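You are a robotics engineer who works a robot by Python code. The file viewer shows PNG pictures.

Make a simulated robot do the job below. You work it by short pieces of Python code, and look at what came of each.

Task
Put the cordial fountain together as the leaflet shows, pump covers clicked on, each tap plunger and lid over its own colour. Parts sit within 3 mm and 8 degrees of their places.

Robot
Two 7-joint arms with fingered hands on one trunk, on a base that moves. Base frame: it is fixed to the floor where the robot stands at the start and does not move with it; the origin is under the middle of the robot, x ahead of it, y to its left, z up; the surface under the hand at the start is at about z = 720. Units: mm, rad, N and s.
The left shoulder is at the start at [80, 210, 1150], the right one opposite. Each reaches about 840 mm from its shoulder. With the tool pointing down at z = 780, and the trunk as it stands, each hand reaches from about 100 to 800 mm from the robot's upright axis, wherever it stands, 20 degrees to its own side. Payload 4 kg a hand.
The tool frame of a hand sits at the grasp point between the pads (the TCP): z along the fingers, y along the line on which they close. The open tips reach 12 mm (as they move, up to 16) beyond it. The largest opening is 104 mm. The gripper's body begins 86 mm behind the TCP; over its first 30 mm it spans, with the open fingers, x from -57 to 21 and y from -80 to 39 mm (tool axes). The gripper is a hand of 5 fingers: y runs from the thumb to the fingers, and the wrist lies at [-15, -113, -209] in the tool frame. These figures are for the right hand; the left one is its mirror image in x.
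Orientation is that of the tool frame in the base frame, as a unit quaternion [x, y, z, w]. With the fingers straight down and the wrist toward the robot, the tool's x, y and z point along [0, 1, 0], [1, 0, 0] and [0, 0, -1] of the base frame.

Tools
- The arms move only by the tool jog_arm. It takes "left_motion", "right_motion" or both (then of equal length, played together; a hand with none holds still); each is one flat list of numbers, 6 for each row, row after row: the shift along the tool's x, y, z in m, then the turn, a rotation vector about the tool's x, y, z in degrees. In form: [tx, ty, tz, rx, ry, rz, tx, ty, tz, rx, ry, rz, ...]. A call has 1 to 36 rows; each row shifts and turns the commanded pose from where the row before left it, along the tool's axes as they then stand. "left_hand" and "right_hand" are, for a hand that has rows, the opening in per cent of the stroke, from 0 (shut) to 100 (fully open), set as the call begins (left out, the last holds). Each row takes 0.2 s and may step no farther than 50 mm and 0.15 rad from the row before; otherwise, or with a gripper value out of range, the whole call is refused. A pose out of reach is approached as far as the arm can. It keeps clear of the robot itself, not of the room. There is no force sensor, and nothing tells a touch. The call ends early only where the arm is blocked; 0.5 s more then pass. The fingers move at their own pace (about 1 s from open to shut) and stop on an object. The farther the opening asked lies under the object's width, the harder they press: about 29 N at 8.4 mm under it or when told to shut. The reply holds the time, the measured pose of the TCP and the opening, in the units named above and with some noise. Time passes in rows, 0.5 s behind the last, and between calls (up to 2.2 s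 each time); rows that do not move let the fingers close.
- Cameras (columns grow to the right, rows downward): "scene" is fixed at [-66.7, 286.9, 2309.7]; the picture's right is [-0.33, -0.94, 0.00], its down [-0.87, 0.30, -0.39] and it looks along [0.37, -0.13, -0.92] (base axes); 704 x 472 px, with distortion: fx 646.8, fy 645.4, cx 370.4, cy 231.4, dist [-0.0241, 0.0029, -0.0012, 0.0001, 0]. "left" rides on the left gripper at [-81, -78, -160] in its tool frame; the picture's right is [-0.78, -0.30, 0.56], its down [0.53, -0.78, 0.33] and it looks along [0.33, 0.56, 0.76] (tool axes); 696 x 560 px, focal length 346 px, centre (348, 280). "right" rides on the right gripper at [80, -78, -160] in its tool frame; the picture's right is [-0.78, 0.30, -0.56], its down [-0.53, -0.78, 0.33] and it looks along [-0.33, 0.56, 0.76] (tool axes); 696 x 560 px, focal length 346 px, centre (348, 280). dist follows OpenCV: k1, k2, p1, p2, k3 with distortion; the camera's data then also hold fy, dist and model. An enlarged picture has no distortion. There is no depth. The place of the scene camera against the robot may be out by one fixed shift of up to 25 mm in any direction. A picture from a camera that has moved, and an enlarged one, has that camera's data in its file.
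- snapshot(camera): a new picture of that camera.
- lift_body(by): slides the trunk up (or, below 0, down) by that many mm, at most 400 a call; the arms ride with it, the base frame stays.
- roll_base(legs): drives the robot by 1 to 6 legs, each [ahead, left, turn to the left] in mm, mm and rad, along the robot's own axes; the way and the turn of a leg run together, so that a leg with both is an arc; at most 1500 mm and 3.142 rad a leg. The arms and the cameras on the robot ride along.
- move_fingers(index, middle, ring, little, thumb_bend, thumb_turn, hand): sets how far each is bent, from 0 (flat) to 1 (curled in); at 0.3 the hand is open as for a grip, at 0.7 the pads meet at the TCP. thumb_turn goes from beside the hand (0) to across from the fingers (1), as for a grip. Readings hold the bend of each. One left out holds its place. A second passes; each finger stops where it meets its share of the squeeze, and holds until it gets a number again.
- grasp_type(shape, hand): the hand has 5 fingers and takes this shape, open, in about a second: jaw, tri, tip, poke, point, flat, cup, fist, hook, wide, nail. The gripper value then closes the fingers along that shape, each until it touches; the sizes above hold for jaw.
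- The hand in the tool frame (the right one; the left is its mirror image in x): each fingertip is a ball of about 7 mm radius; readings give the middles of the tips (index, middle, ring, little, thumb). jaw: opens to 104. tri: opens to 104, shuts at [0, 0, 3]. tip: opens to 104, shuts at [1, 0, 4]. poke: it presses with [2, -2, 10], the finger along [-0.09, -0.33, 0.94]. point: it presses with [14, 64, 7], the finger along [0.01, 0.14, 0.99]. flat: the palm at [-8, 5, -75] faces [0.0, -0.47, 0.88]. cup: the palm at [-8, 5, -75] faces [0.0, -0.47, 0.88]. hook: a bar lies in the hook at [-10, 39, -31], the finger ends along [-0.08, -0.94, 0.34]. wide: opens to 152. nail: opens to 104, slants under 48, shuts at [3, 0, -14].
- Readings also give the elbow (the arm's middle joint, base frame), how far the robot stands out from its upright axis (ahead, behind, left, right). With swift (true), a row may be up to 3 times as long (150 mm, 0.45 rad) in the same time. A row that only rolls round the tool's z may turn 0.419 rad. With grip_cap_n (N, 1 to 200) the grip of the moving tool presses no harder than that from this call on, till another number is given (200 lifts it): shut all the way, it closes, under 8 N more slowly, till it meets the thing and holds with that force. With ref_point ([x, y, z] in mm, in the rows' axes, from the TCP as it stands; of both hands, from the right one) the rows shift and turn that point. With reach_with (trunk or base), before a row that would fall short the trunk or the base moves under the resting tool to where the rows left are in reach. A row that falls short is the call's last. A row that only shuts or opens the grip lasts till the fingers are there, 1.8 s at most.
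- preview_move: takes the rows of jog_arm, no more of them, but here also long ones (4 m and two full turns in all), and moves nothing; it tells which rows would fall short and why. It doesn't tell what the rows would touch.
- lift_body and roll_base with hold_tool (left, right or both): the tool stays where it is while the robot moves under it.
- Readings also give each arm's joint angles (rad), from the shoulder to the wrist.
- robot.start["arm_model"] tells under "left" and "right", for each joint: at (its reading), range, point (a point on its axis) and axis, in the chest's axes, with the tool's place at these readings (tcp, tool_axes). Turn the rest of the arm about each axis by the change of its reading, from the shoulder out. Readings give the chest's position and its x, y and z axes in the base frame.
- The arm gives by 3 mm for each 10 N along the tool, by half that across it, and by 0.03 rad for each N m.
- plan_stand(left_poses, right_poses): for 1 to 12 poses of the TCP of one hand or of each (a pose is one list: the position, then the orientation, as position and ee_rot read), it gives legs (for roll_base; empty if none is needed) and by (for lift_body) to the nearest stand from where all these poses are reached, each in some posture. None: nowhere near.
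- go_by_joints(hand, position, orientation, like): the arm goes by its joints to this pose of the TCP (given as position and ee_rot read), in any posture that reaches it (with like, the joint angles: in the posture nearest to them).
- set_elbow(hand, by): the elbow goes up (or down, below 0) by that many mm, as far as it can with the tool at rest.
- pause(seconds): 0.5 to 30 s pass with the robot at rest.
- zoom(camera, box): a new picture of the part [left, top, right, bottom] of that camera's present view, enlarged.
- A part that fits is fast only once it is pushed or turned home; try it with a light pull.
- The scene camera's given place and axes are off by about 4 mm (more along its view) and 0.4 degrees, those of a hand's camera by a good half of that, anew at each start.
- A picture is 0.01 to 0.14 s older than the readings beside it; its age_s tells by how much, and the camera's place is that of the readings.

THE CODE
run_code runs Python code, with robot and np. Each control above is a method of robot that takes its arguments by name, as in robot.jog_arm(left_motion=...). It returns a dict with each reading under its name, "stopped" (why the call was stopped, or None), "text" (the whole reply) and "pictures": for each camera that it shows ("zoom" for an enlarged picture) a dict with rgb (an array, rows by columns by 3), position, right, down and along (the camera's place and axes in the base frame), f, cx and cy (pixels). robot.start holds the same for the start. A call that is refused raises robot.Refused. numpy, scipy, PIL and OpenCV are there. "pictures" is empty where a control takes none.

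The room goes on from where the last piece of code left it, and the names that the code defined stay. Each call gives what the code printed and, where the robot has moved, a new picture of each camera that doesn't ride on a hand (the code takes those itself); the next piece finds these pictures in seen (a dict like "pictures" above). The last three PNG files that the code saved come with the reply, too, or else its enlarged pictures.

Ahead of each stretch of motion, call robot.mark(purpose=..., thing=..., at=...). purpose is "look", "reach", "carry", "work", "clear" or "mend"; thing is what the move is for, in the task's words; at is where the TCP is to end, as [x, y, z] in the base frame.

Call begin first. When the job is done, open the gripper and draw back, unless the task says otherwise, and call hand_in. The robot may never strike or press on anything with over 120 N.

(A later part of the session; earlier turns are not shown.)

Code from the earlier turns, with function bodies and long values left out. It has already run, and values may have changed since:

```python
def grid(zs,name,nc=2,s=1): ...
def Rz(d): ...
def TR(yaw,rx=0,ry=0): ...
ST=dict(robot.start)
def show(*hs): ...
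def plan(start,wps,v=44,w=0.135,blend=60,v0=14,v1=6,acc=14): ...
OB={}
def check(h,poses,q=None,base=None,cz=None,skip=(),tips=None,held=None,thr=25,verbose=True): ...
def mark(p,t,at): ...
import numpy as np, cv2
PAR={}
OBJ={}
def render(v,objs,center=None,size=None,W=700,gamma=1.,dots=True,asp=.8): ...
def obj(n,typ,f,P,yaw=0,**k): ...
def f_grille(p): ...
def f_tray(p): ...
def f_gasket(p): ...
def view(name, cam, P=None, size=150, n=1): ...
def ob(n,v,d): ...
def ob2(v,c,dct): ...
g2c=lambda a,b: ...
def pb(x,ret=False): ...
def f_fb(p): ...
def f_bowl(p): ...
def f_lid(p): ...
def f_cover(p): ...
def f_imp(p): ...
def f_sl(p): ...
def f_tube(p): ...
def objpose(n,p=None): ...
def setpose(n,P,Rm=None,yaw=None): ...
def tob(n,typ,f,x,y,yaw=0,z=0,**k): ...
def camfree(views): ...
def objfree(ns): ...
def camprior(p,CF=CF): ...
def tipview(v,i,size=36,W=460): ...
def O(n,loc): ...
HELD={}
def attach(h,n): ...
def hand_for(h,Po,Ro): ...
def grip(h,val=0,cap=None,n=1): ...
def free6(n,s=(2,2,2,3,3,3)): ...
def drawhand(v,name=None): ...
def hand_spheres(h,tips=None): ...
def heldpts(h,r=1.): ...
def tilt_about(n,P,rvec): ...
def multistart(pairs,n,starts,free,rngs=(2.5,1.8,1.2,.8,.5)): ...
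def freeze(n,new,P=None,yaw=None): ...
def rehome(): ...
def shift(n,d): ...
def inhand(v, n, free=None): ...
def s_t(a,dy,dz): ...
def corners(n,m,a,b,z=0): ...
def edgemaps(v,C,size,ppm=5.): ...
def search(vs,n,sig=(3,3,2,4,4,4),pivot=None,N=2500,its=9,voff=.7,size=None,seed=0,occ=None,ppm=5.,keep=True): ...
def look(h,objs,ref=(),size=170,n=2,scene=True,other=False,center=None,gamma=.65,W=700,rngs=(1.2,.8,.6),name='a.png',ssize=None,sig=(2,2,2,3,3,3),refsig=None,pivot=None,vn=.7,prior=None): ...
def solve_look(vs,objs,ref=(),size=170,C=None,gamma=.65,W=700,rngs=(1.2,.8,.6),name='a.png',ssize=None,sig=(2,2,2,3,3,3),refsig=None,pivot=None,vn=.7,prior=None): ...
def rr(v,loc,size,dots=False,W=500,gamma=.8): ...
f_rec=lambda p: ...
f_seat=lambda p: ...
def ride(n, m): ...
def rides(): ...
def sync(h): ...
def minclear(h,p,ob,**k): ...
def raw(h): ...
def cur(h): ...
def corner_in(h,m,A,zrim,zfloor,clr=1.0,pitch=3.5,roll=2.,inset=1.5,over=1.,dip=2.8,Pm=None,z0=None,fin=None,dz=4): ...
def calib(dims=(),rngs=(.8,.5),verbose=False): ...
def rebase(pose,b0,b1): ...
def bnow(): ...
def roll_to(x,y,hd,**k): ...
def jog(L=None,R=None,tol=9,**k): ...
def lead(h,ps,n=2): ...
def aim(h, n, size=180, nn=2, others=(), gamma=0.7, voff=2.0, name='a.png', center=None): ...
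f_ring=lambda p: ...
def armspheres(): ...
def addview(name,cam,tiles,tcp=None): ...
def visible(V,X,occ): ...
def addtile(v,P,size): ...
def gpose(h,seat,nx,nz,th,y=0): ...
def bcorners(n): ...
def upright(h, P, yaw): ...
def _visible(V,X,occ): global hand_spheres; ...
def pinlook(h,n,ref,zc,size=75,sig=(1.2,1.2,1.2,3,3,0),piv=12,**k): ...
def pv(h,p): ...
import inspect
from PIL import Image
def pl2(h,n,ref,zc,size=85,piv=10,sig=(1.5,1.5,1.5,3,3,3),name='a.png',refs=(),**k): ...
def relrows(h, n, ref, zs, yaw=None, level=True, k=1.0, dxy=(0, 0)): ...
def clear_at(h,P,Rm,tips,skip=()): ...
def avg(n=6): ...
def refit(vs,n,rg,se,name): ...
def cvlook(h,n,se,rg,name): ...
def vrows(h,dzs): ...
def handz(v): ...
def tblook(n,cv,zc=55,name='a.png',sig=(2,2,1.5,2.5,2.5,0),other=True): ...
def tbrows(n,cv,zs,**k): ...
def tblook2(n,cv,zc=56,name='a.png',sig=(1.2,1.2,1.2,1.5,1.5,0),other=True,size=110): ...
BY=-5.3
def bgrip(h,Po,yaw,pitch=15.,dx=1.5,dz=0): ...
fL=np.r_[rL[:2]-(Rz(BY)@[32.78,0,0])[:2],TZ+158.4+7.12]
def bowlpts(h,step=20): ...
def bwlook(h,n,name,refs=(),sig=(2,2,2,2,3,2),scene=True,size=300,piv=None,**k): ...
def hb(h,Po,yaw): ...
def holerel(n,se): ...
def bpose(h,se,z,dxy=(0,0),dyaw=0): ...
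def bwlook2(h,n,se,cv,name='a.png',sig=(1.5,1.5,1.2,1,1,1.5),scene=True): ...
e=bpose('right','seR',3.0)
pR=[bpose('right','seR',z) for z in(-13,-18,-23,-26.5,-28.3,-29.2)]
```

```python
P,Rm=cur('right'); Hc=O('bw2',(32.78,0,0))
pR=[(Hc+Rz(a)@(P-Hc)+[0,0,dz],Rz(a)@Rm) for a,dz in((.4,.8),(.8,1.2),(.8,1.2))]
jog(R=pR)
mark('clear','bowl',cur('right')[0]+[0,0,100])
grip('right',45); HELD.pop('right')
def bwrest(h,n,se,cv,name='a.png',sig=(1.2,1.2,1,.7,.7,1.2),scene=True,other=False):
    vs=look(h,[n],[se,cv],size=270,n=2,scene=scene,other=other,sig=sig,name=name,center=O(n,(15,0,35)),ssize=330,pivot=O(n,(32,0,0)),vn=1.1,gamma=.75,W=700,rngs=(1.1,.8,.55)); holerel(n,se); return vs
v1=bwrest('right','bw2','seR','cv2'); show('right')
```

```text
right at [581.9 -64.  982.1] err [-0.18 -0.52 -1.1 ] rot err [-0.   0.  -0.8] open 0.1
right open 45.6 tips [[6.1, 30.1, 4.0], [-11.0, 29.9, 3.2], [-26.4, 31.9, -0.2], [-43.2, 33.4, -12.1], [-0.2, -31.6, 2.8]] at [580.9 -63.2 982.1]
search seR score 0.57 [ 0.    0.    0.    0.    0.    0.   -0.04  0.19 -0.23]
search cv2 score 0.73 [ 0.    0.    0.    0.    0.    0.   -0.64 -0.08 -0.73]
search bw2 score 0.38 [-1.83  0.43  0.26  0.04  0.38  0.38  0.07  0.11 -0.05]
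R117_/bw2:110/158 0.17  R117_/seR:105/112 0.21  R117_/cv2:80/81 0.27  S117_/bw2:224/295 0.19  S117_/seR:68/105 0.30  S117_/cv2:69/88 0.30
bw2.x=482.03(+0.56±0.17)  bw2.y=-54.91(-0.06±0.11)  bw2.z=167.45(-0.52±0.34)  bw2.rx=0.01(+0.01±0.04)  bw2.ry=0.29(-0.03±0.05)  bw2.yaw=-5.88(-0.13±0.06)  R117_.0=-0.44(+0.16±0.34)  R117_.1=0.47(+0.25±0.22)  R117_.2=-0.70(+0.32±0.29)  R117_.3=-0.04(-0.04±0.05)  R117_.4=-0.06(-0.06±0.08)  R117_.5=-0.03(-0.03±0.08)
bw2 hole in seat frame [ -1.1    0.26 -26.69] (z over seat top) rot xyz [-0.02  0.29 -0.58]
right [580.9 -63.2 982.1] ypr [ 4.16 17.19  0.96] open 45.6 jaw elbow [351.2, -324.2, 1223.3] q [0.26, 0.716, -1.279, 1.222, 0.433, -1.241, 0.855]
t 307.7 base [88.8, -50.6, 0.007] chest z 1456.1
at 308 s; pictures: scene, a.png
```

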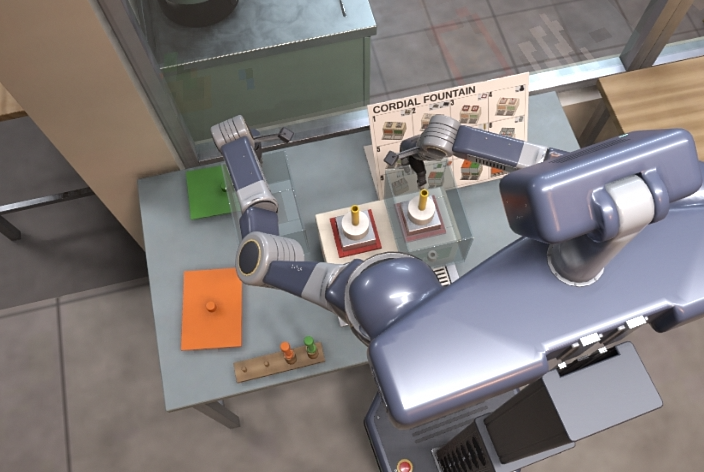

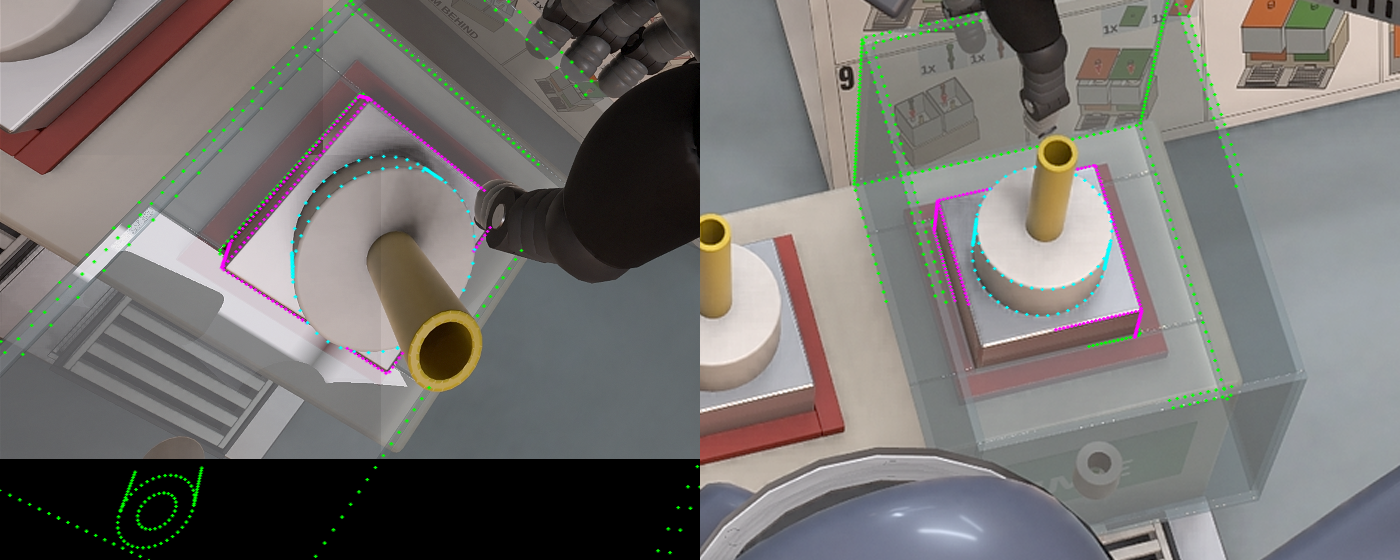

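```python
def bowlobs(tag,n):
    P,Rm=objpose(n)
    for nm,c,s in(('f',(-100.35,0),(3.8,145.5)),('b',(100.35,0),(3.8,145.5)),('l',(0,70.85),(204.4,3.8)),('r',(0,-70.85),(204.4,3.8))):
        OB[tag+nm]=('b',P+Rm@[c[0],c[1],74.3],np.array([s[0]/2,s[1]/2,74.3]),Rm)
bowlobs('bR','bw2')
PR,RR=cur('right'); sync('left'); P1=objpose('bw1')[0]
pR=plan(cur('right'),[(PR+[3,0,95],RR,25),((455,-200,1090),TR(75))],v=36,w=.12)
pL=plan(cur('left'),[(*hb('left',(600,282,1046),-4),70),hb('left',fL+[0,4,159],BY)],v=28,w=.09,v0=6,acc=7,v1=4)
check('right',pR,thr=20); check('left',pL,held=heldpts('left'),thr=30)
mark('carry','bowl',hb('left',fL,BY)[0])
jog(L=pL,R=pR,tol=12); sync('left'); show()
v1=bwlook('left','bw1','a.png',sig=(3,3,1.5,1.5,1.5,3),refs=['seL','cv1'],vn=1.2); holerel('bw1','seL')
```

```text
right 16 rows; ik err 0.1 q_end [ 1.39  0.77 -1.7   1.9   1.25 -1.27 -0.84] elbow [ 190. -469. 1242.] near {'hand/tubeR': (18.6, 0, 51), 'hand/bRb': (7.7, 0, 47)}
left 16 rows; ik err 0.1 q_end [ 0.63  0.91 -1.17  1.57  0.72 -1.55  0.42] elbow [ 343.  315. 1263.] near {'held/tubeL': (23.4, 10, 180), 'held/bRf': (17.4, 15, 168), 'held/bRl': (17.4, 15, 168), 'held/bRb': (19.7, 15, 192)}
left at [ 599.3   97.  1136.6] err [ 1.02 -1.14  0.07] rot err [-0.08  0.23  0.05] open 0.0
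right at [ 454.8 -200.6 1088. ] err [-0.2 -0.6 -2. ] rot err [ 0.24  0.08 -0.06] open 45.6
left [ 599.3   97.  1136.6] ypr [-13.71  16.1   -0.47] open 0.0 jaw elbow [340.7, 312.5, 1259.4] q [0.628, 0.897, -1.157, 1.567, 0.709, -1.552, 0.41]
right [ 454.8 -200.6 1088. ] ypr [74.98 -0.07  0.05] open 45.6 jaw elbow [188.1, -478.0, 1247.4] q [1.395, 0.801, -1.73, 1.894, 1.267, -1.229, -0.841]
t 312.1 base [88.8, -50.6, 0.007] chest z 1457.2
search seL score 0.45 [ 0.    0.    0.    0.    0.    0.   -0.97  0.62  0.88]
search cv1 score 0.67 [ 0.    0.    0.    0.    0.    0.    0.3  -1.02  0.6 ]
search bw1 score 0.39 [-1.64  2.81  0.33  0.42  0.1   0.04  0.15  0.72 -0.63]
L118_/bw1:219/277 0.21  L118_/seL:106/128 0.28  L118_/cv1:50/55 0.32  S118_/bw1:241/340 0.22  S118_/seL:33/83 0.37  S118_/cv1:37/58 0.26
bw1.x=496.06(-0.48±0.13)  bw1.y=109.39(-0.26±0.07)  bw1.z=325.45(+0.15±0.26)  bw1.rx=0.23(-0.16±0.03)  bw1.ry=0.34(+0.16±0.04)  bw1.yaw=-5.16(+0.08±0.04)  L118_.0=-0.38(+0.13±0.32)  L118_.1=1.09(+0.77±0.18)  L118_.2=0.83(-0.03±0.33)  L118_.3=-0.17(-0.17±0.03)  L118_.4=0.07(+0.07±0.05)  L118_.5=0.03(+0.03±0.06)
bw1 [ 496.06  109.39 1044.49] [-5.16, 0.23, 0.34] tcp in bowl [103.37  -2.73  92.76] pitch 15.7 dyaw -8.6 roll -0.6
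bw1 hole in seat frame [ -1.86   6.15 131.26] (z over seat top) rot xyz [0.2  0.36 0.14]
at 312 s; pictures: scene, a.png
```

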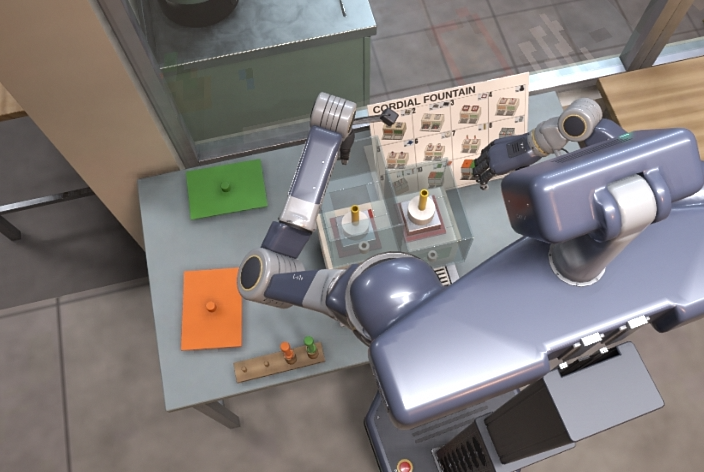

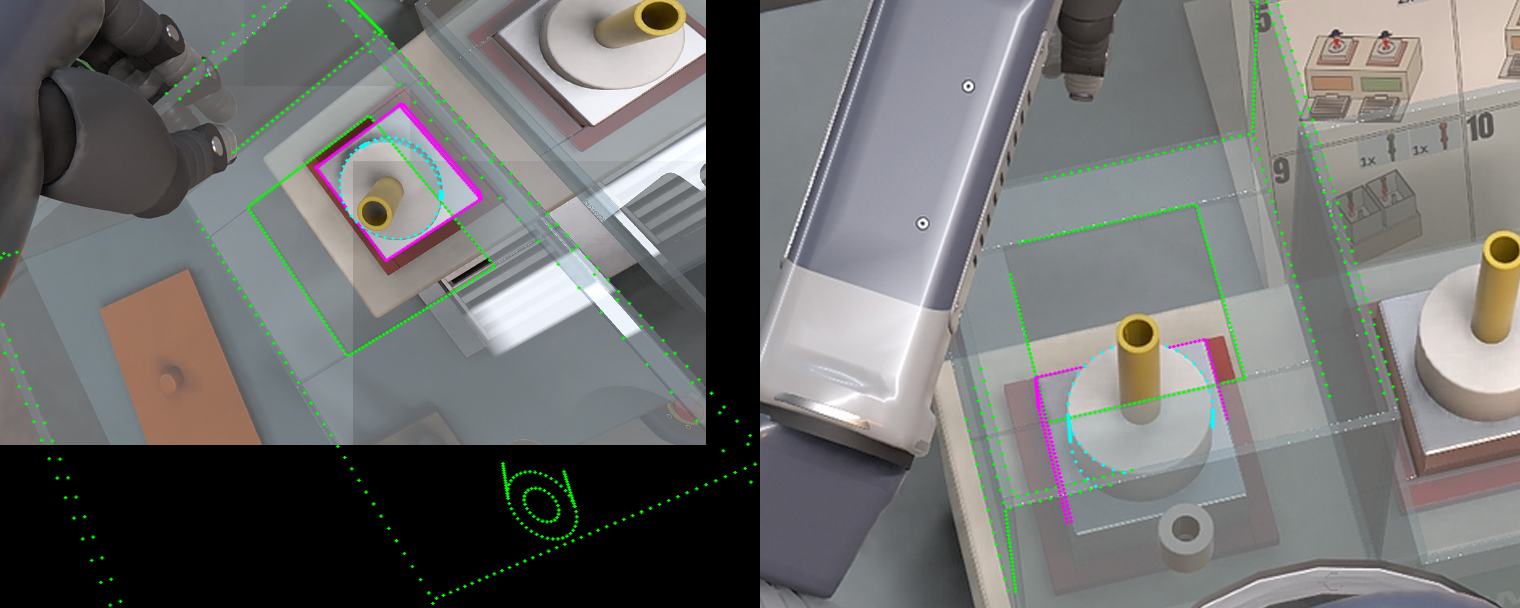

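```python
pL=plan(cur('left'),[(*bpose('left','seL',55,dxy=(0,4)),15),(*bpose('left','seL',25,dxy=(0,1)),10),bpose('left','seL',4.5)],v=22,v0=6,v1=2.5,acc=6)
jog(L=pL); sync('left')
v1=bwlook2('left','bw1','seL','cv1',sig=(1.5,2,1.2,1,1,2.5)); print(ST['left_fingertips'])
```

```text
left at [ 600.4   92.1 1010.2] err [ 0.38  1.19 -0.09] rot err [0.23 0.34 0.14] open 0.0
search seL score 0.56 [ 0.    0.    0.    0.    0.    0.   -1.33 -1.35 -1.91]
search cv1 score 0.72 [ 0.    0.    0.    0.    0.    0.    0.47  1.02 -0.01]
search bw1 score 0.37 [ 0.14 -2.96 -0.19  0.1  -0.64  1.37 -0.14 -0.11 -0.08]
L119_/bw1:155/215 0.13  L119_/seL:91/127 0.25  L119_/cv1:81/82 0.19  S119_/bw1:109/179 0.20  S119_/seL:33/41 0.33  S119_/cv1:37/54 0.27
bw1.x=498.20(-0.03±0.10)  bw1.y=99.77(-0.09±0.09)  bw1.z=197.63(+0.23±0.22)  bw1.rx=0.15(-0.02±0.05)  bw1.ry=-0.27(+0.39±0.10)  bw1.yaw=-3.89(+0.01±0.07)  L119_.0=-0.40(+0.61±0.38)  L119_.1=-0.43(+0.01±0.23)  L119_.2=-0.85(+1.15±0.31)  L119_.3=-0.02(-0.02±0.05)  L119_.4=0.12(+0.12±0.08)  L119_.5=-0.03(-0.03±0.07)
pitch 15.9 dyaw -10.0
bw1 hole in seat frame [ 1.16 -2.5   3.8 ] (z over seat top) rot xyz [ 0.17 -0.26  1.41]
[[-5.6, 6.2, 4.4], [12.4, 4.4, 3.0], [28.3, -1.1, 0.8], [43.4, 1.2, -12.1], [-0.8, -8.8, 3.2]]
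at 315 s; pictures: scene, c.png, a.png
```

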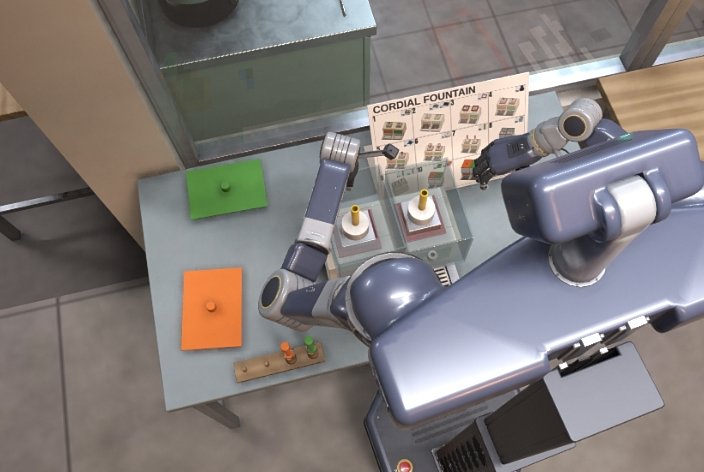

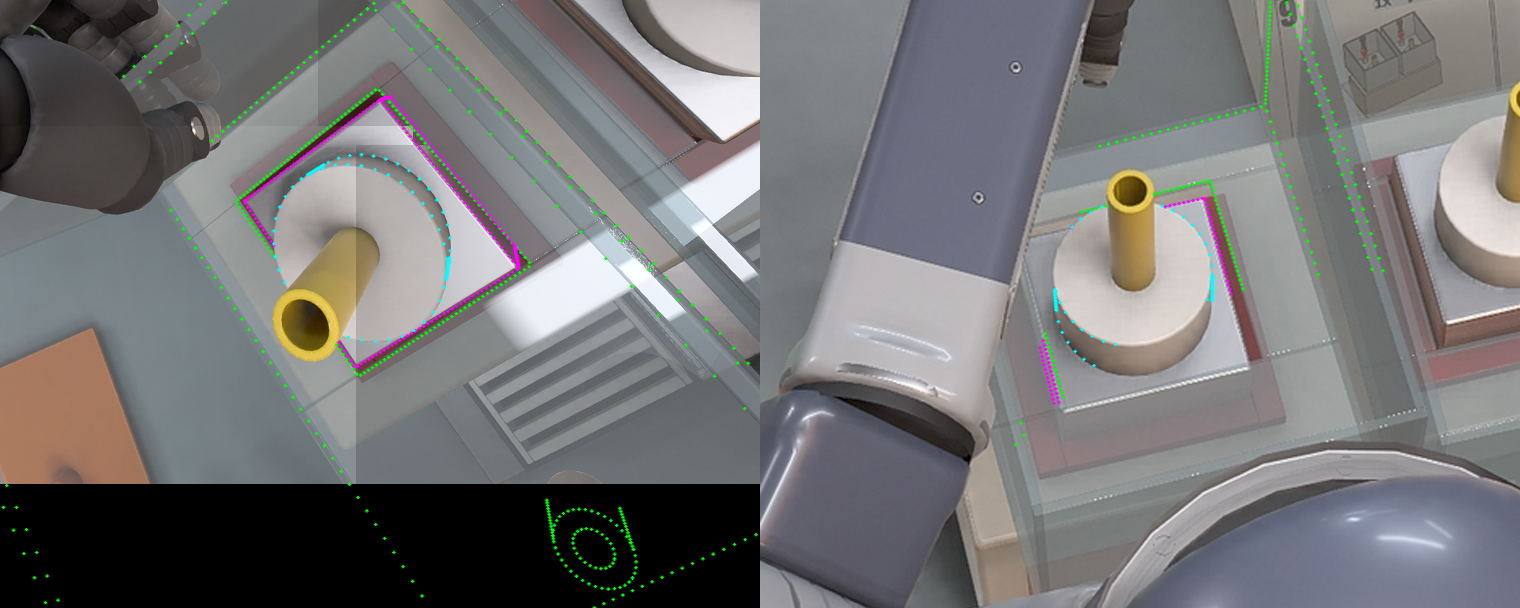

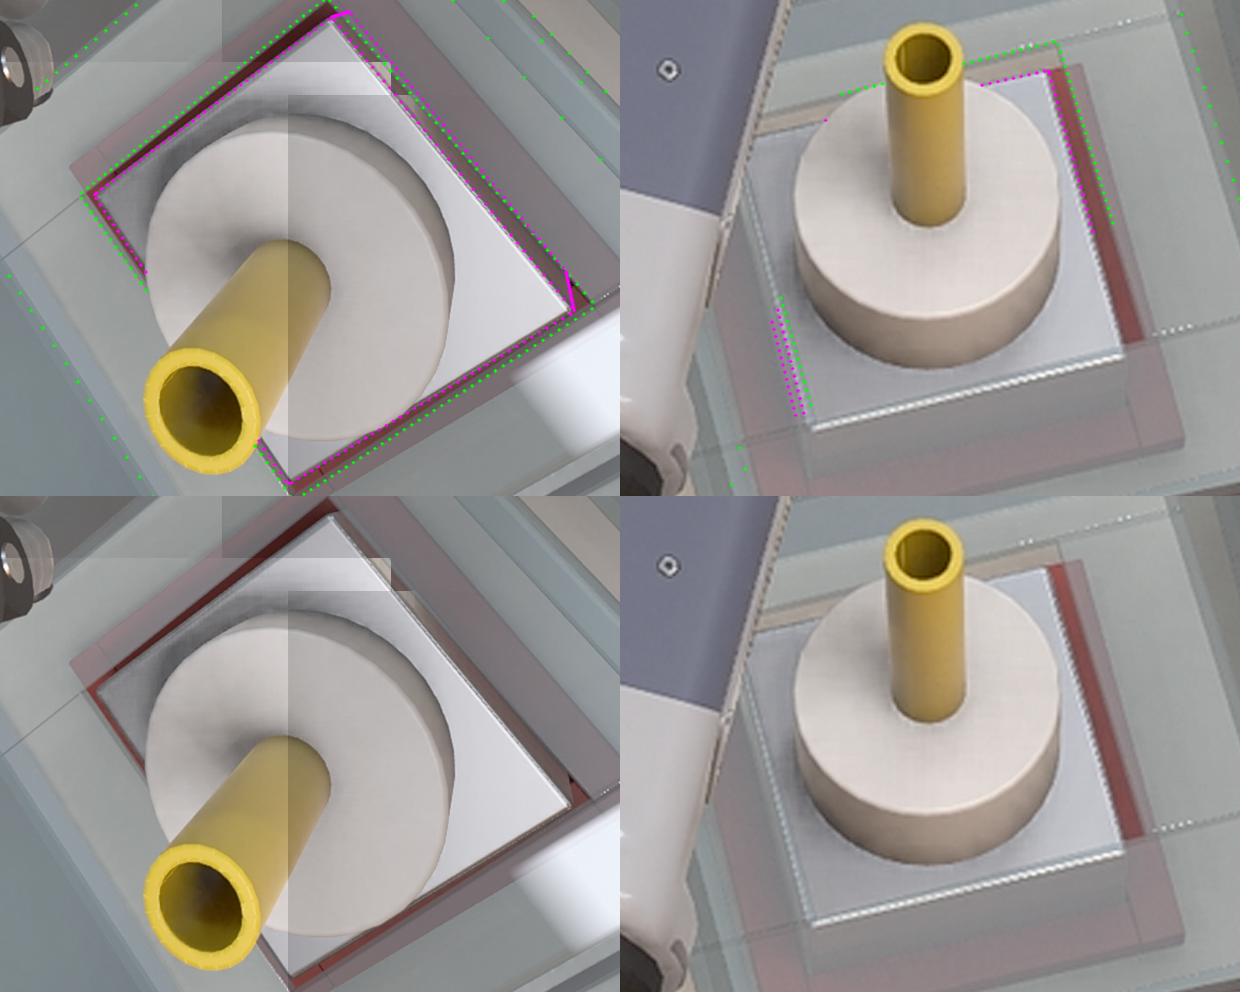

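```python
pL=plan(cur('left'),[bpose('left','seL',2.2)],v=1.5,w=.012,v0=1.,v1=.7,acc=1); print(len(pL))
jog(L=pL); sync('left')
v1=bwlook2('left','bw1','seL','cv1',sig=(1.2,1.5,1.2,1,1,1.5)); print(ST['left_fingertips'])
```

```text
4
left at [ 600.2   93.1 1008.4] err [ 0.43 -0.12  0.12] rot err [-0.07  0.3   0.28] open 0.0
search seL score 0.56 [ 0.    0.    0.    0.    0.    0.   -2.31  0.91  1.31]
search cv1 score 0.70 [ 0.    0.    0.    0.    0.    0.    0.48  0.62 -2.54]
search bw1 score 0.42 [-0.85 -0.09 -0.89 -0.03  0.63  0.01 -0.13 -0.13  0.1 ]
L120_/bw1:199/218 0.18  L120_/seL:102/128 0.25  L120_/cv1:78/80 0.27  S120_/bw1:135/185 0.21  S120_/seL:33/48 0.31  S120_/cv1:47/63 0.28
bw1.x=496.38(+0.08±0.09)  bw1.y=102.73(+0.00±0.09)  bw1.z=196.71(+0.36±0.21)  bw1.rx=-0.10(-0.04±0.05)  bw1.ry=0.62(-0.11±0.07)  bw1.yaw=-5.23(-0.04±0.07)  L120_.0=-1.52(+0.44±0.35)  L120_.1=0.84(-0.56±0.23)  L120_.2=-0.21(+0.92±0.27)  L120_.3=0.08(+0.08±0.05)  L120_.4=0.08(+0.08±0.07)  L120_.5=0.04(+0.04±0.08)
pitch 15.5 dyaw -9.9
bw1 hole in seat frame [-0.92 -0.49  2.39] (z over seat top) rot xyz [-0.15  0.61  0.07]
[[-5.6, 6.2, 4.4], [12.4, 4.4, 3.0], [28.3, -1.1, 0.8], [43.4, 1.2, -12.1], [-0.8, -8.8, 3.2]]
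at 316 s; pictures: scene, c.png, a.png
```

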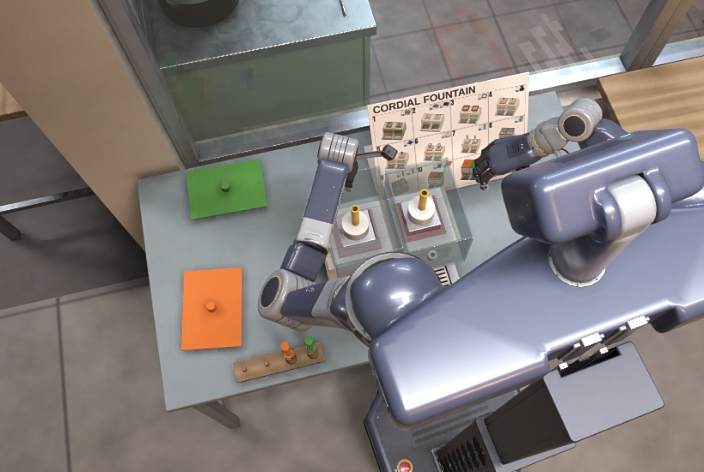

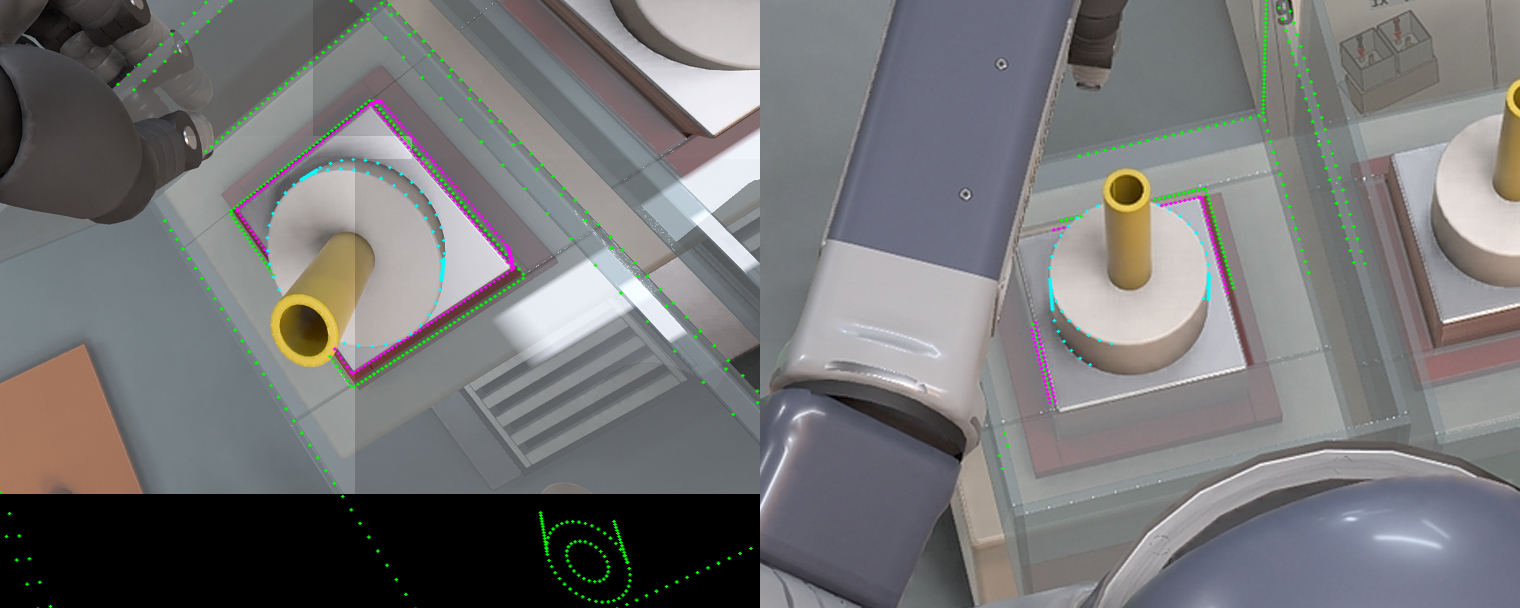

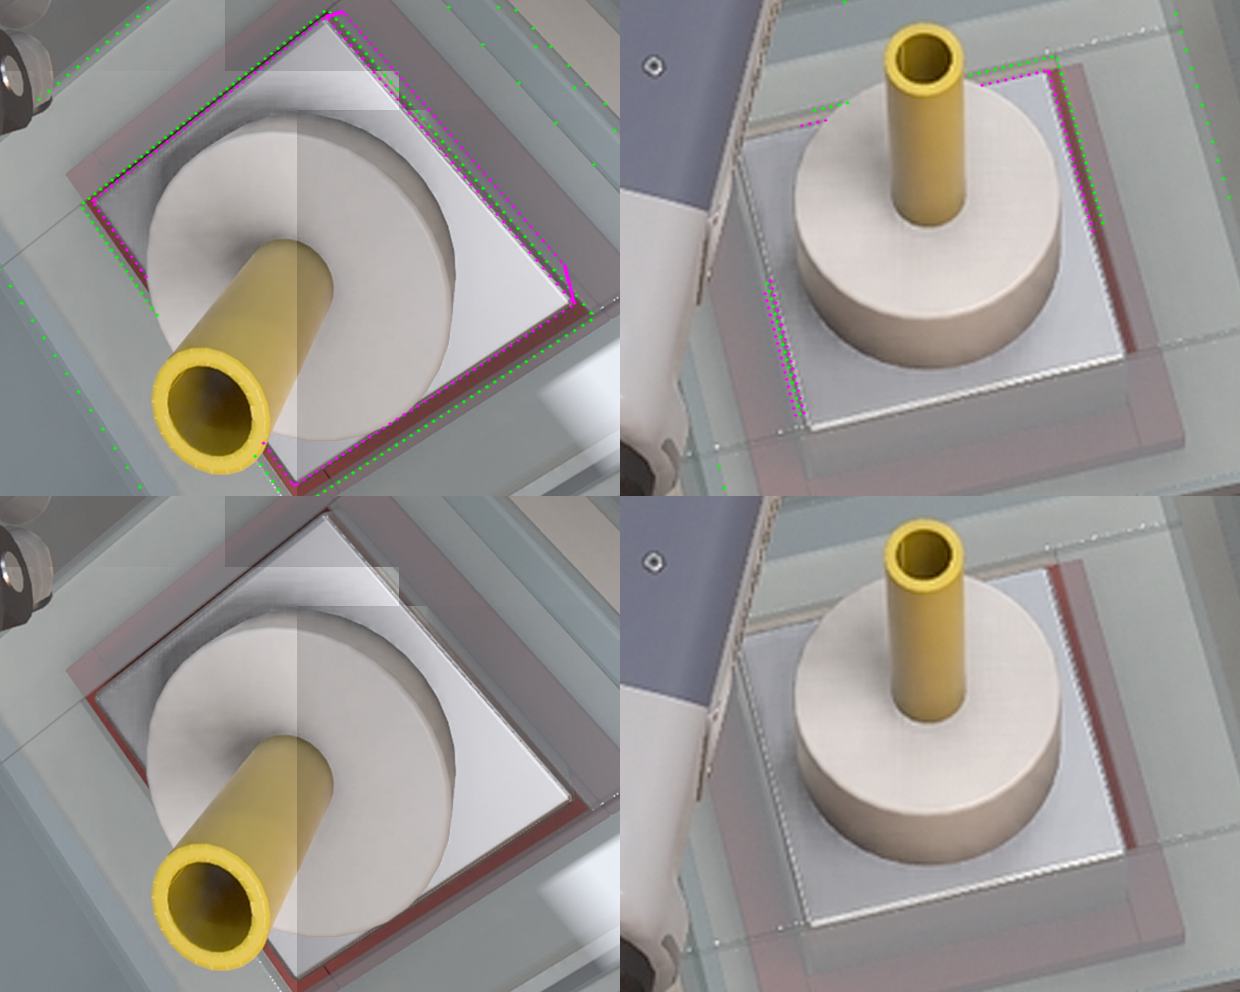

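```python
pL=[bpose('left','seL',z) for z in(2.0,1.0,-.2,-1.8,-4,-7,-10)]
jog(L=pL); sync('left')
v1=bwlook2('left','bw1','seL','cv1',sig=(1.5,1.5,3,1.5,1.5,1.5)); print(ST['left_fingertips'])
```

```text
left at [599.3  93.  997.2] err [-0.85 -0.27  0.44] rot err [-0.09  0.62  0.07] open 0.0
search seL score 0.53 [ 0.    0.    0.    0.    0.    0.    0.25  0.07 -1.95]
search cv1 score 0.72 [0.   0.   0.   0.   0.   0.   0.42 0.56 1.12]
search bw1 score 0.46 [ 1.22  0.5  -0.77 -0.08  0.14  0.06 -0.05 -0.03  0.2 ]
L121_/bw1:188/205 0.14  L121_/seL:111/128 0.29  L121_/cv1:79/81 0.15  S121_/bw1:122/165 0.20  S121_/seL:23/39 0.19  S121_/cv1:36/52 0.26
bw1.x=497.49(-0.14±0.08)  bw1.y=103.10(-0.06±0.09)  bw1.z=184.25(+0.46±0.21)  bw1.rx=-0.18(-0.06±0.05)  bw1.ry=0.00(-0.13±0.07)  bw1.yaw=-5.16(+0.05±0.08)  L121_.0=1.10(+0.47±0.34)  L121_.1=0.77(+0.17±0.23)  L121_.2=-0.37(+0.26±0.25)  L121_.3=-0.04(-0.04±0.05)  L121_.4=0.11(+0.11±0.08)  L121_.5=-0.04(-0.04±0.07)
pitch 15.5 dyaw -10.0
bw1 hole in seat frame [ 0.15  0.02 -9.73] (z over seat top) rot xyz [-0.18 -0.01  0.14]
[[-5.6, 6.2, 4.4], [12.4, 4.4, 3.0], [28.3, -1.1, 0.8], [43.4, 1.2, -12.1], [-0.8, -8.8, 3.2]]
at 317 s; pictures: scene, c.png, a.png
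```

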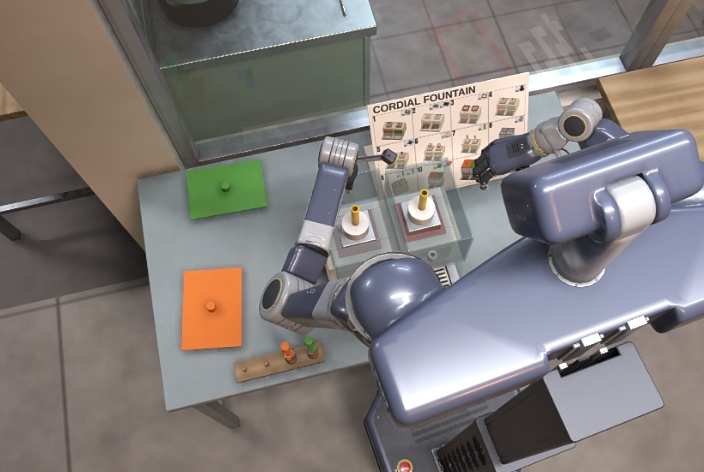

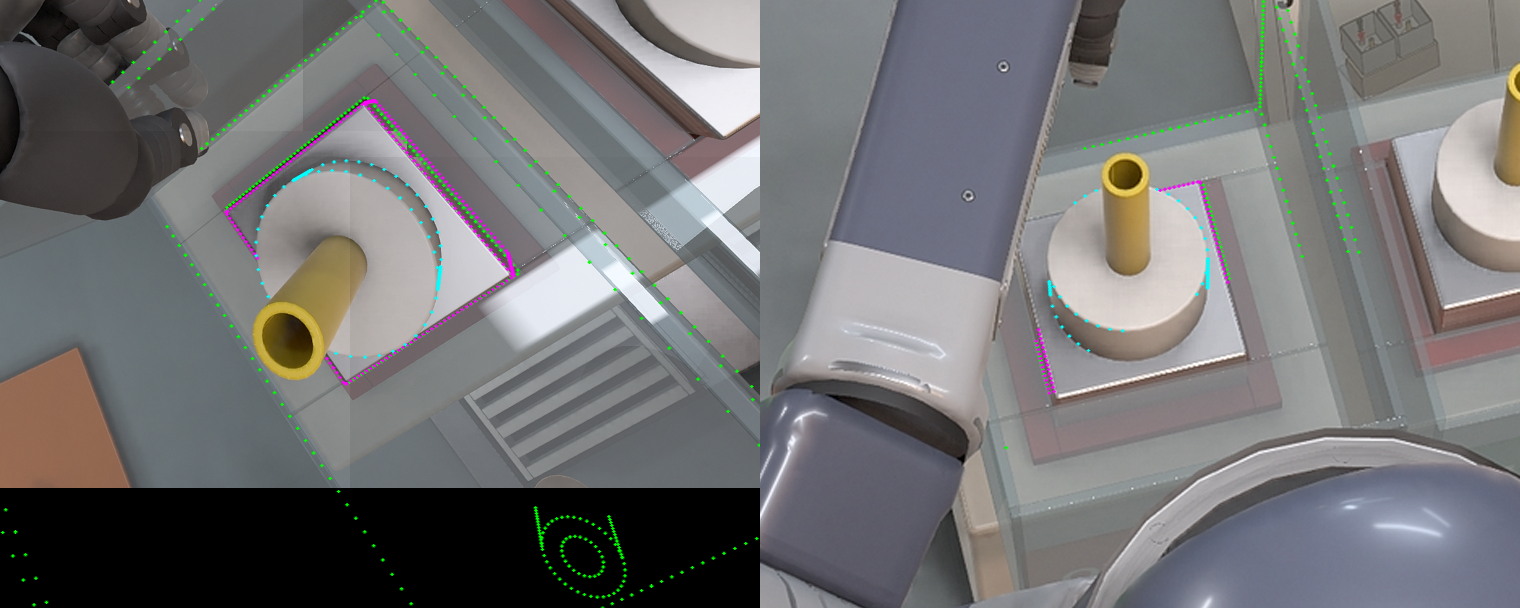

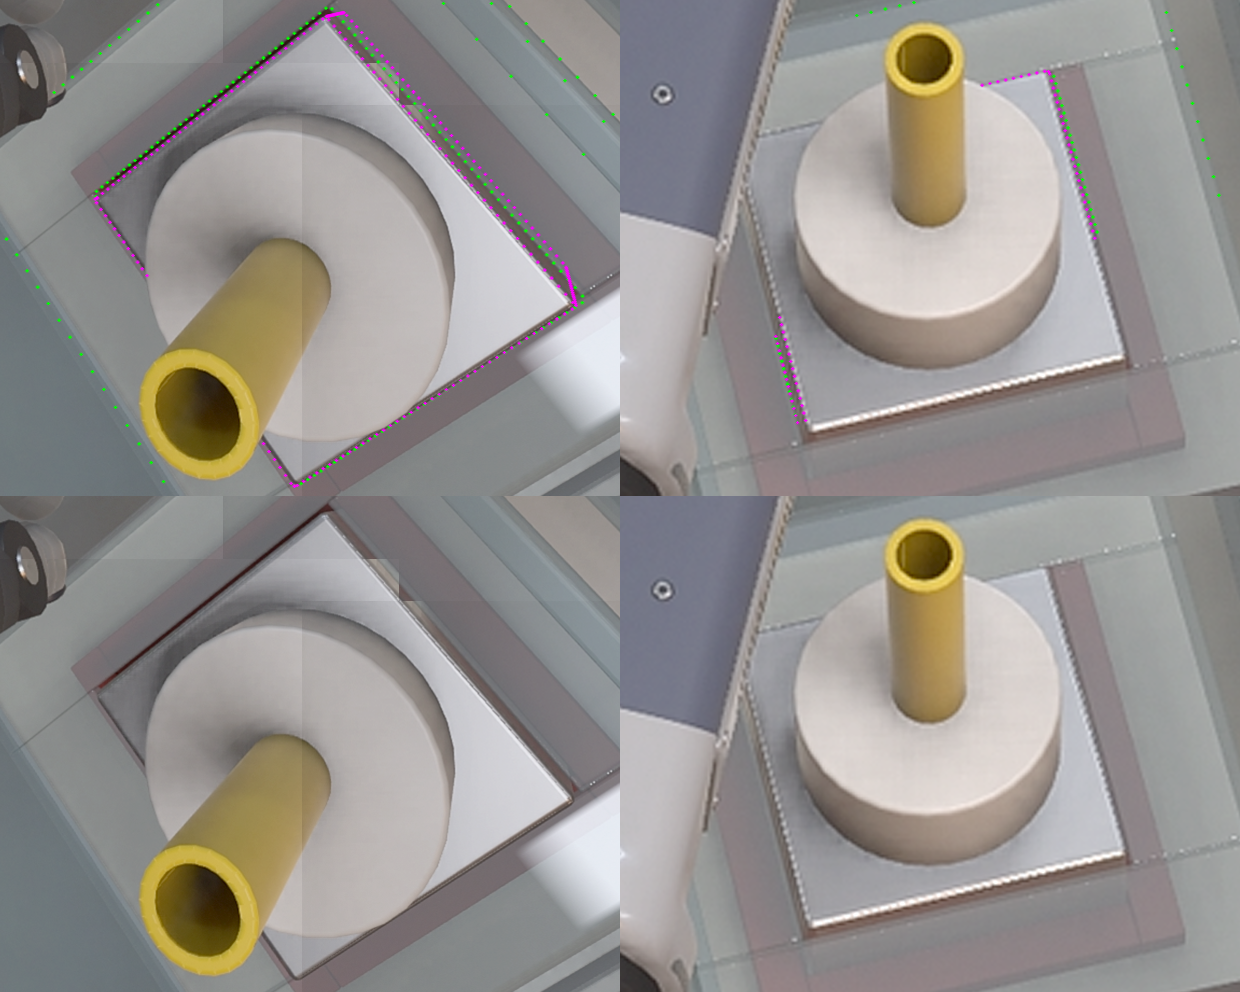

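```python
pL=[bpose('left','seL',z,dxy=(.3,0)) for z in(-14,-19,-23,-25.5,-27,-28)]
jog(L=pL); sync('left')
mark('clear','bowl',cur('left')[0]+[0,0,95])
grip('left',45); HELD.pop('left')
P,Rm=objpose('bw1'); setpose('bw1',np.r_[P[:2],886.4],yaw=PAR['bw1.yaw'])
v1=bwrest('left','bw1','seL','cv1'); show('left'); bowlobs('bL','bw1')
Image.fromarray(np.hstack([robot.snapshot(camera=h)['pictures'][h]['rgb'] for h in('left','right')])).save('b.png')
grid([render(v,[],W=520,gamma=.8,center=[325,313,795],size=190,asp=1.1) for v in('Lp1_','Lp2_','Sp1_')],'c.png',nc=3)
```

```text
left at [598.5  93.3 980.5] err [-0.92  0.8   1.59] rot err [-0.18  0.    0.14] open 0.0
left open 46.7 tips [[-6.0, 29.8, 4.2], [11.0, 30.6, 3.8], [28.1, 31.1, 0.6], [43.3, 33.1, -11.9], [-0.1, -30.8, 2.9]] at [598.9  92.9 978.3]
search seL score 0.57 [ 0.    0.    0.    0.    0.    0.   -1.37  0.44  0.14]
search cv1 score 0.77 [ 0.    0.    0.    0.    0.    0.   -0.06  0.18 -0.54]
search bw1 score 0.39 [ 0.98 -1.02 -0.06 -0.09  0.04 -0.1   0.04 -0.12  0.17]
L122_/bw1:136/181 0.17  L122_/seL:111/116 0.13  L122_/cv1:80/81 0.14  S122_/bw1:99/138 0.23  S122_/seL:13/34 0.24  S122_/cv1:30/41 0.30
bw1.x=497.25(-0.47±0.12)  bw1.y=103.05(+0.09±0.09)  bw1.z=167.29(-0.02±0.25)  bw1.rx=-0.02(+0.07±0.05)  bw1.ry=0.25(+0.21±0.08)  bw1.yaw=-5.39(+0.04±0.08)  L122_.0=-0.89(+0.49±0.34)  L122_.1=0.24(-0.26±0.23)  L122_.2=-0.06(+0.17±0.23)  L122_.3=0.06(+0.06±0.06)  L122_.4=0.11(+0.11±0.08)  L122_.5=-0.01(-0.01±0.07)
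bw1 hole in seat frame [ -0.09  -0.18 -26.83] (z over seat top) rot xyz [-0.04  0.24 -0.09]
left [598.9  92.9 978.3] ypr [-15.33  15.46  -0.45] open 46.7 jaw elbow [304.8, 290.3, 1217.1] q [0.649, 0.675, -1.326, 1.281, 0.55, -1.131, 0.307]
t 320.2 base [88.7, -50.6, 0.007] chest z 1456.3
at 320 s; pictures: scene, a.png, b.png, c.png
```

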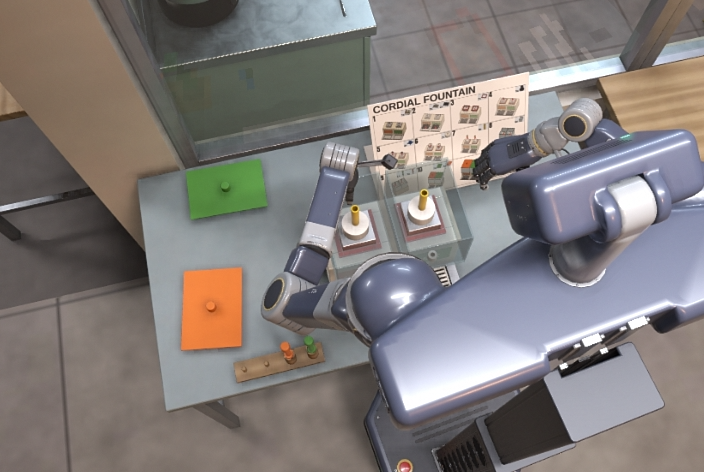

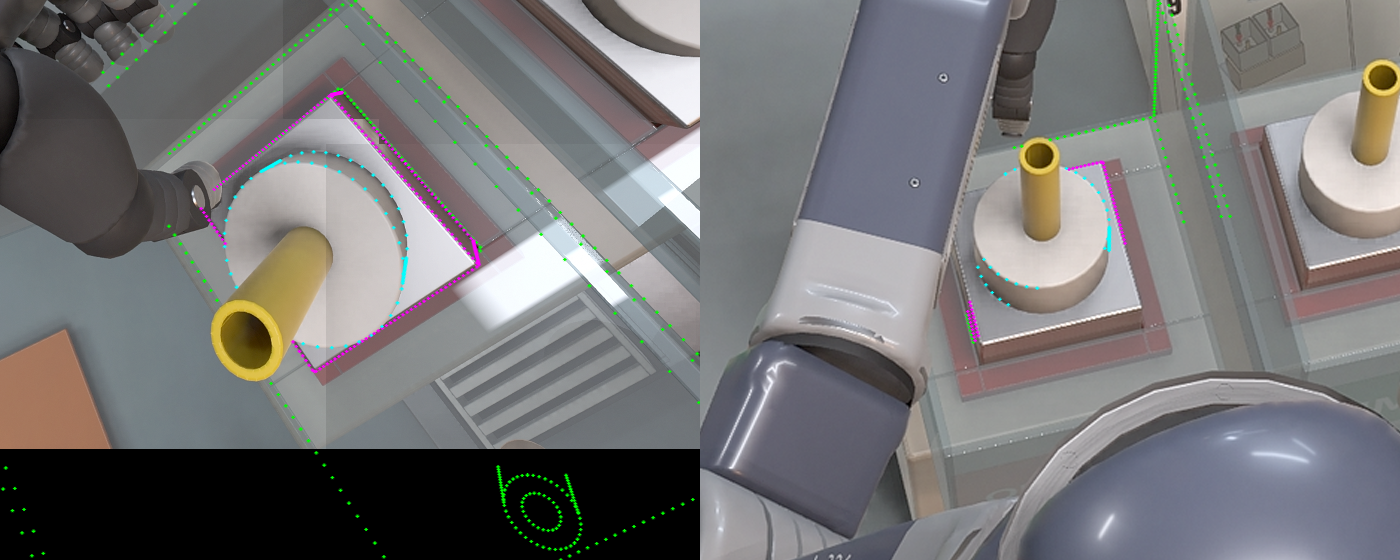

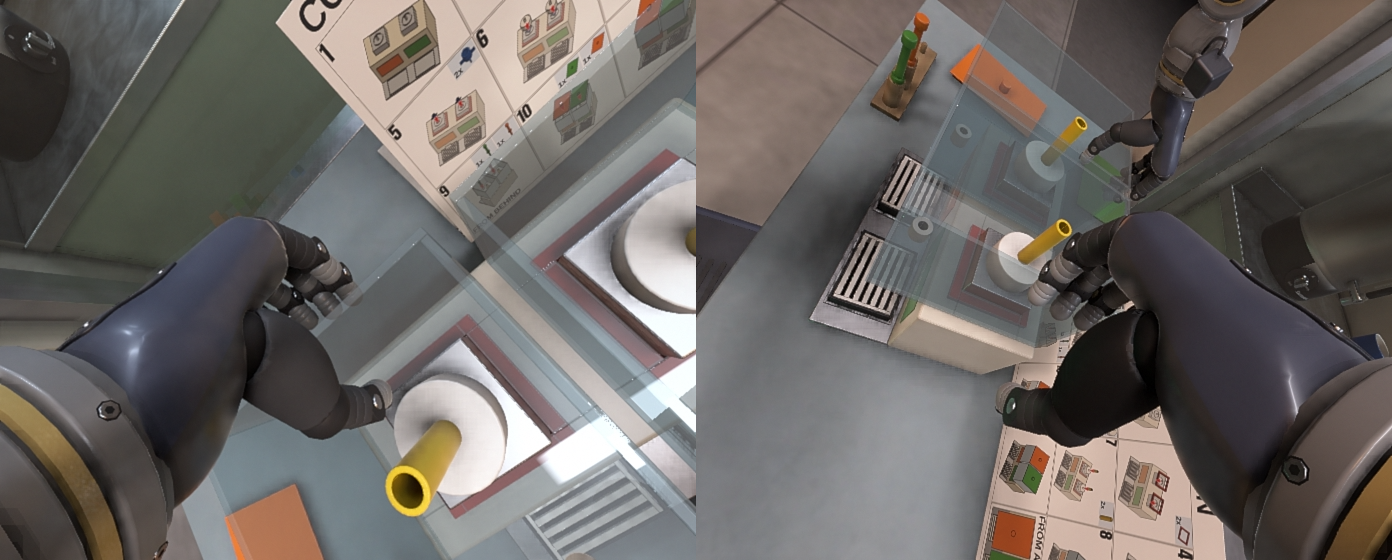

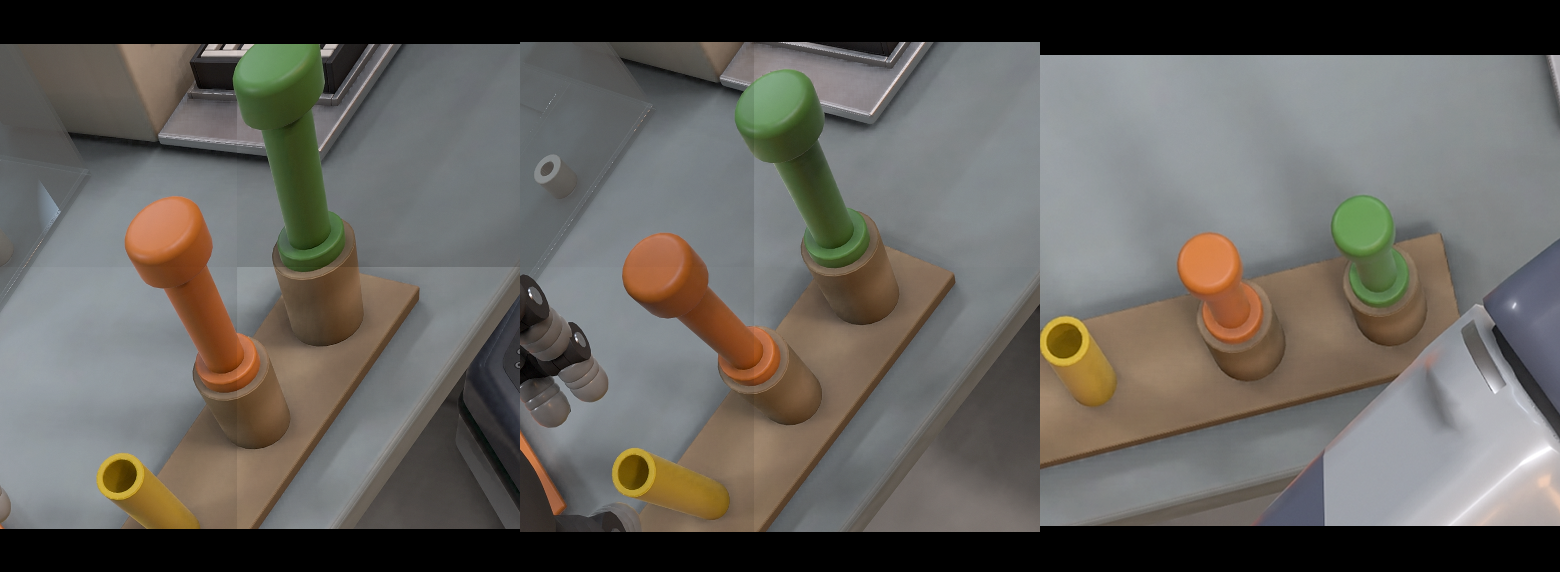

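```python
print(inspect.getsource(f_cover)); print(OBJ['sl1'], OBJ['ldO'])
for n in('sl1','tb1','ldO'):
    try: print(OBJ[n]['f'](PAR))
    except Exception as e: print(e)
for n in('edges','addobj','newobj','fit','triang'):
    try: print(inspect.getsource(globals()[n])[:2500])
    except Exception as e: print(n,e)
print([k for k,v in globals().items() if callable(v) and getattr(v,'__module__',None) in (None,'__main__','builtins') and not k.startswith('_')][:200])
```

```text
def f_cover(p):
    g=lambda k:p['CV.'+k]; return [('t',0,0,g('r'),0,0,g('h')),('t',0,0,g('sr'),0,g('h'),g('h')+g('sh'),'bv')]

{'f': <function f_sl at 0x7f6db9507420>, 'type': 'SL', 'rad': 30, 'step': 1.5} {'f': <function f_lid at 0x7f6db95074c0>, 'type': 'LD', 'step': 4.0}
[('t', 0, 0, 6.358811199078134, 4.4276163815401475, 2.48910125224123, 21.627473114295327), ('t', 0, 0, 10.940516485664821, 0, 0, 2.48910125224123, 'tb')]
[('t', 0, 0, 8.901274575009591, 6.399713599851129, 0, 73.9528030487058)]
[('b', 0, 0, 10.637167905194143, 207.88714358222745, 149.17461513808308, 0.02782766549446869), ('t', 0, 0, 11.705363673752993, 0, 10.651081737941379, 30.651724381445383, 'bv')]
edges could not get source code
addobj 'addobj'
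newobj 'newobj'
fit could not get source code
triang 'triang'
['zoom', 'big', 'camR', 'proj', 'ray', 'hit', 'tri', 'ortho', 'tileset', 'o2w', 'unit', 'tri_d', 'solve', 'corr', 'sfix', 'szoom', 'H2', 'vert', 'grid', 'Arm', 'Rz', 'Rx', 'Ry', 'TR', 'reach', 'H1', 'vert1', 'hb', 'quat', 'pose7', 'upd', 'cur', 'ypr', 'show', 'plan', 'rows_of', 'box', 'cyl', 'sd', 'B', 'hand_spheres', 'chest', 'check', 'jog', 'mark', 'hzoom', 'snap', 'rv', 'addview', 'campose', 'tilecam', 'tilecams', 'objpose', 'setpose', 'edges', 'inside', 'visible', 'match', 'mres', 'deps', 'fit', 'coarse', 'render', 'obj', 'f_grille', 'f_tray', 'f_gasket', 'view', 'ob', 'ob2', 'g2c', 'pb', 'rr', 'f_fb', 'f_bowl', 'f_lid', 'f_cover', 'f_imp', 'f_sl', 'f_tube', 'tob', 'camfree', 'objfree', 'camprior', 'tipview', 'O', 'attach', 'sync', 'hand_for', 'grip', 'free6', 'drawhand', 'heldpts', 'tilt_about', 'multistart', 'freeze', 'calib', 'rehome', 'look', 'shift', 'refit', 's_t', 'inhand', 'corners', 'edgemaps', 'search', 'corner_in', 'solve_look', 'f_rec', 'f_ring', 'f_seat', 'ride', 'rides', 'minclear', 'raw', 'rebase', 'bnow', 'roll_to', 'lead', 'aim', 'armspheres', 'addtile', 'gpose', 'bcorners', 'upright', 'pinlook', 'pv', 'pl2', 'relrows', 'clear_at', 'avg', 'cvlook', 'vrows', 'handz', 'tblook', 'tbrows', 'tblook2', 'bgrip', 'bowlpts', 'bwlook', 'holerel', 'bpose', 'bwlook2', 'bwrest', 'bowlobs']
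at 320 s; pictures: none, as the robot has not moved
```

```python
def f_pl(p):
    g=lambda k:p['PL.'+k]
    out=[('t',0,0,g('cr'),0,0,g('ch')),('t',0,0,g('sr'),0,g('ch'),g('kz'),'bv'),('t',0,0,g('kr'),0,g('kz'),g('top'),'bv'),('t',0,0,g('tr'),0,g('top'),g('top')+.8,'')]
    if p['PL.show']>.5: out.append(('t',0,0,g('lr'),0,-g('L'),0,'bv'))
    return out[:3]+out[4:]
def f_pl(p):
    g=lambda k:p['PL.'+k]
    out=[('t',0,0,g('cr'),0,0,g('ch')),('t',0,0,g('sr'),0,g('ch'),g('kz'),'bv'),('t',0,0,g('kr'),0,g('kz'),g('top'))]
    if p['PL.show']>.5: out.append(('t',0,0,g('lr'),0,-g('L'),0,'bv'))
    return out
PAR.update({'PL.cr':11.,'PL.ch':5.,'PL.sr':7.,'PL.kz':72.,'PL.kr':11.,'PL.top':86.,'PL.lr':4.8,'PL.L':30.,'PL.show':0.})
for n,xy in(('plO',(326,340)),('plG',(321,285))):
    OBJ[n]={'f':f_pl,'type':'PL','rad':110,'step':1.5}
    for k,x in zip(('x','y','z','yaw','rx','ry'),(xy[0],xy[1],52.,0,0,0)): PAR[f'{n}.{k}']=float(x)
view('Rp3_','right',[325,313,795],230,1)
vsP=['Lp1_','Lp2_','Sp1_','Rp3_']
grid([render(v,['plO','plG'],W=700,gamma=.8,center=[325,313,805],size=170,asp=1.) for v in vsP],'c.png',nc=2)
```

```text
at 320 s; pictures: c.png
```

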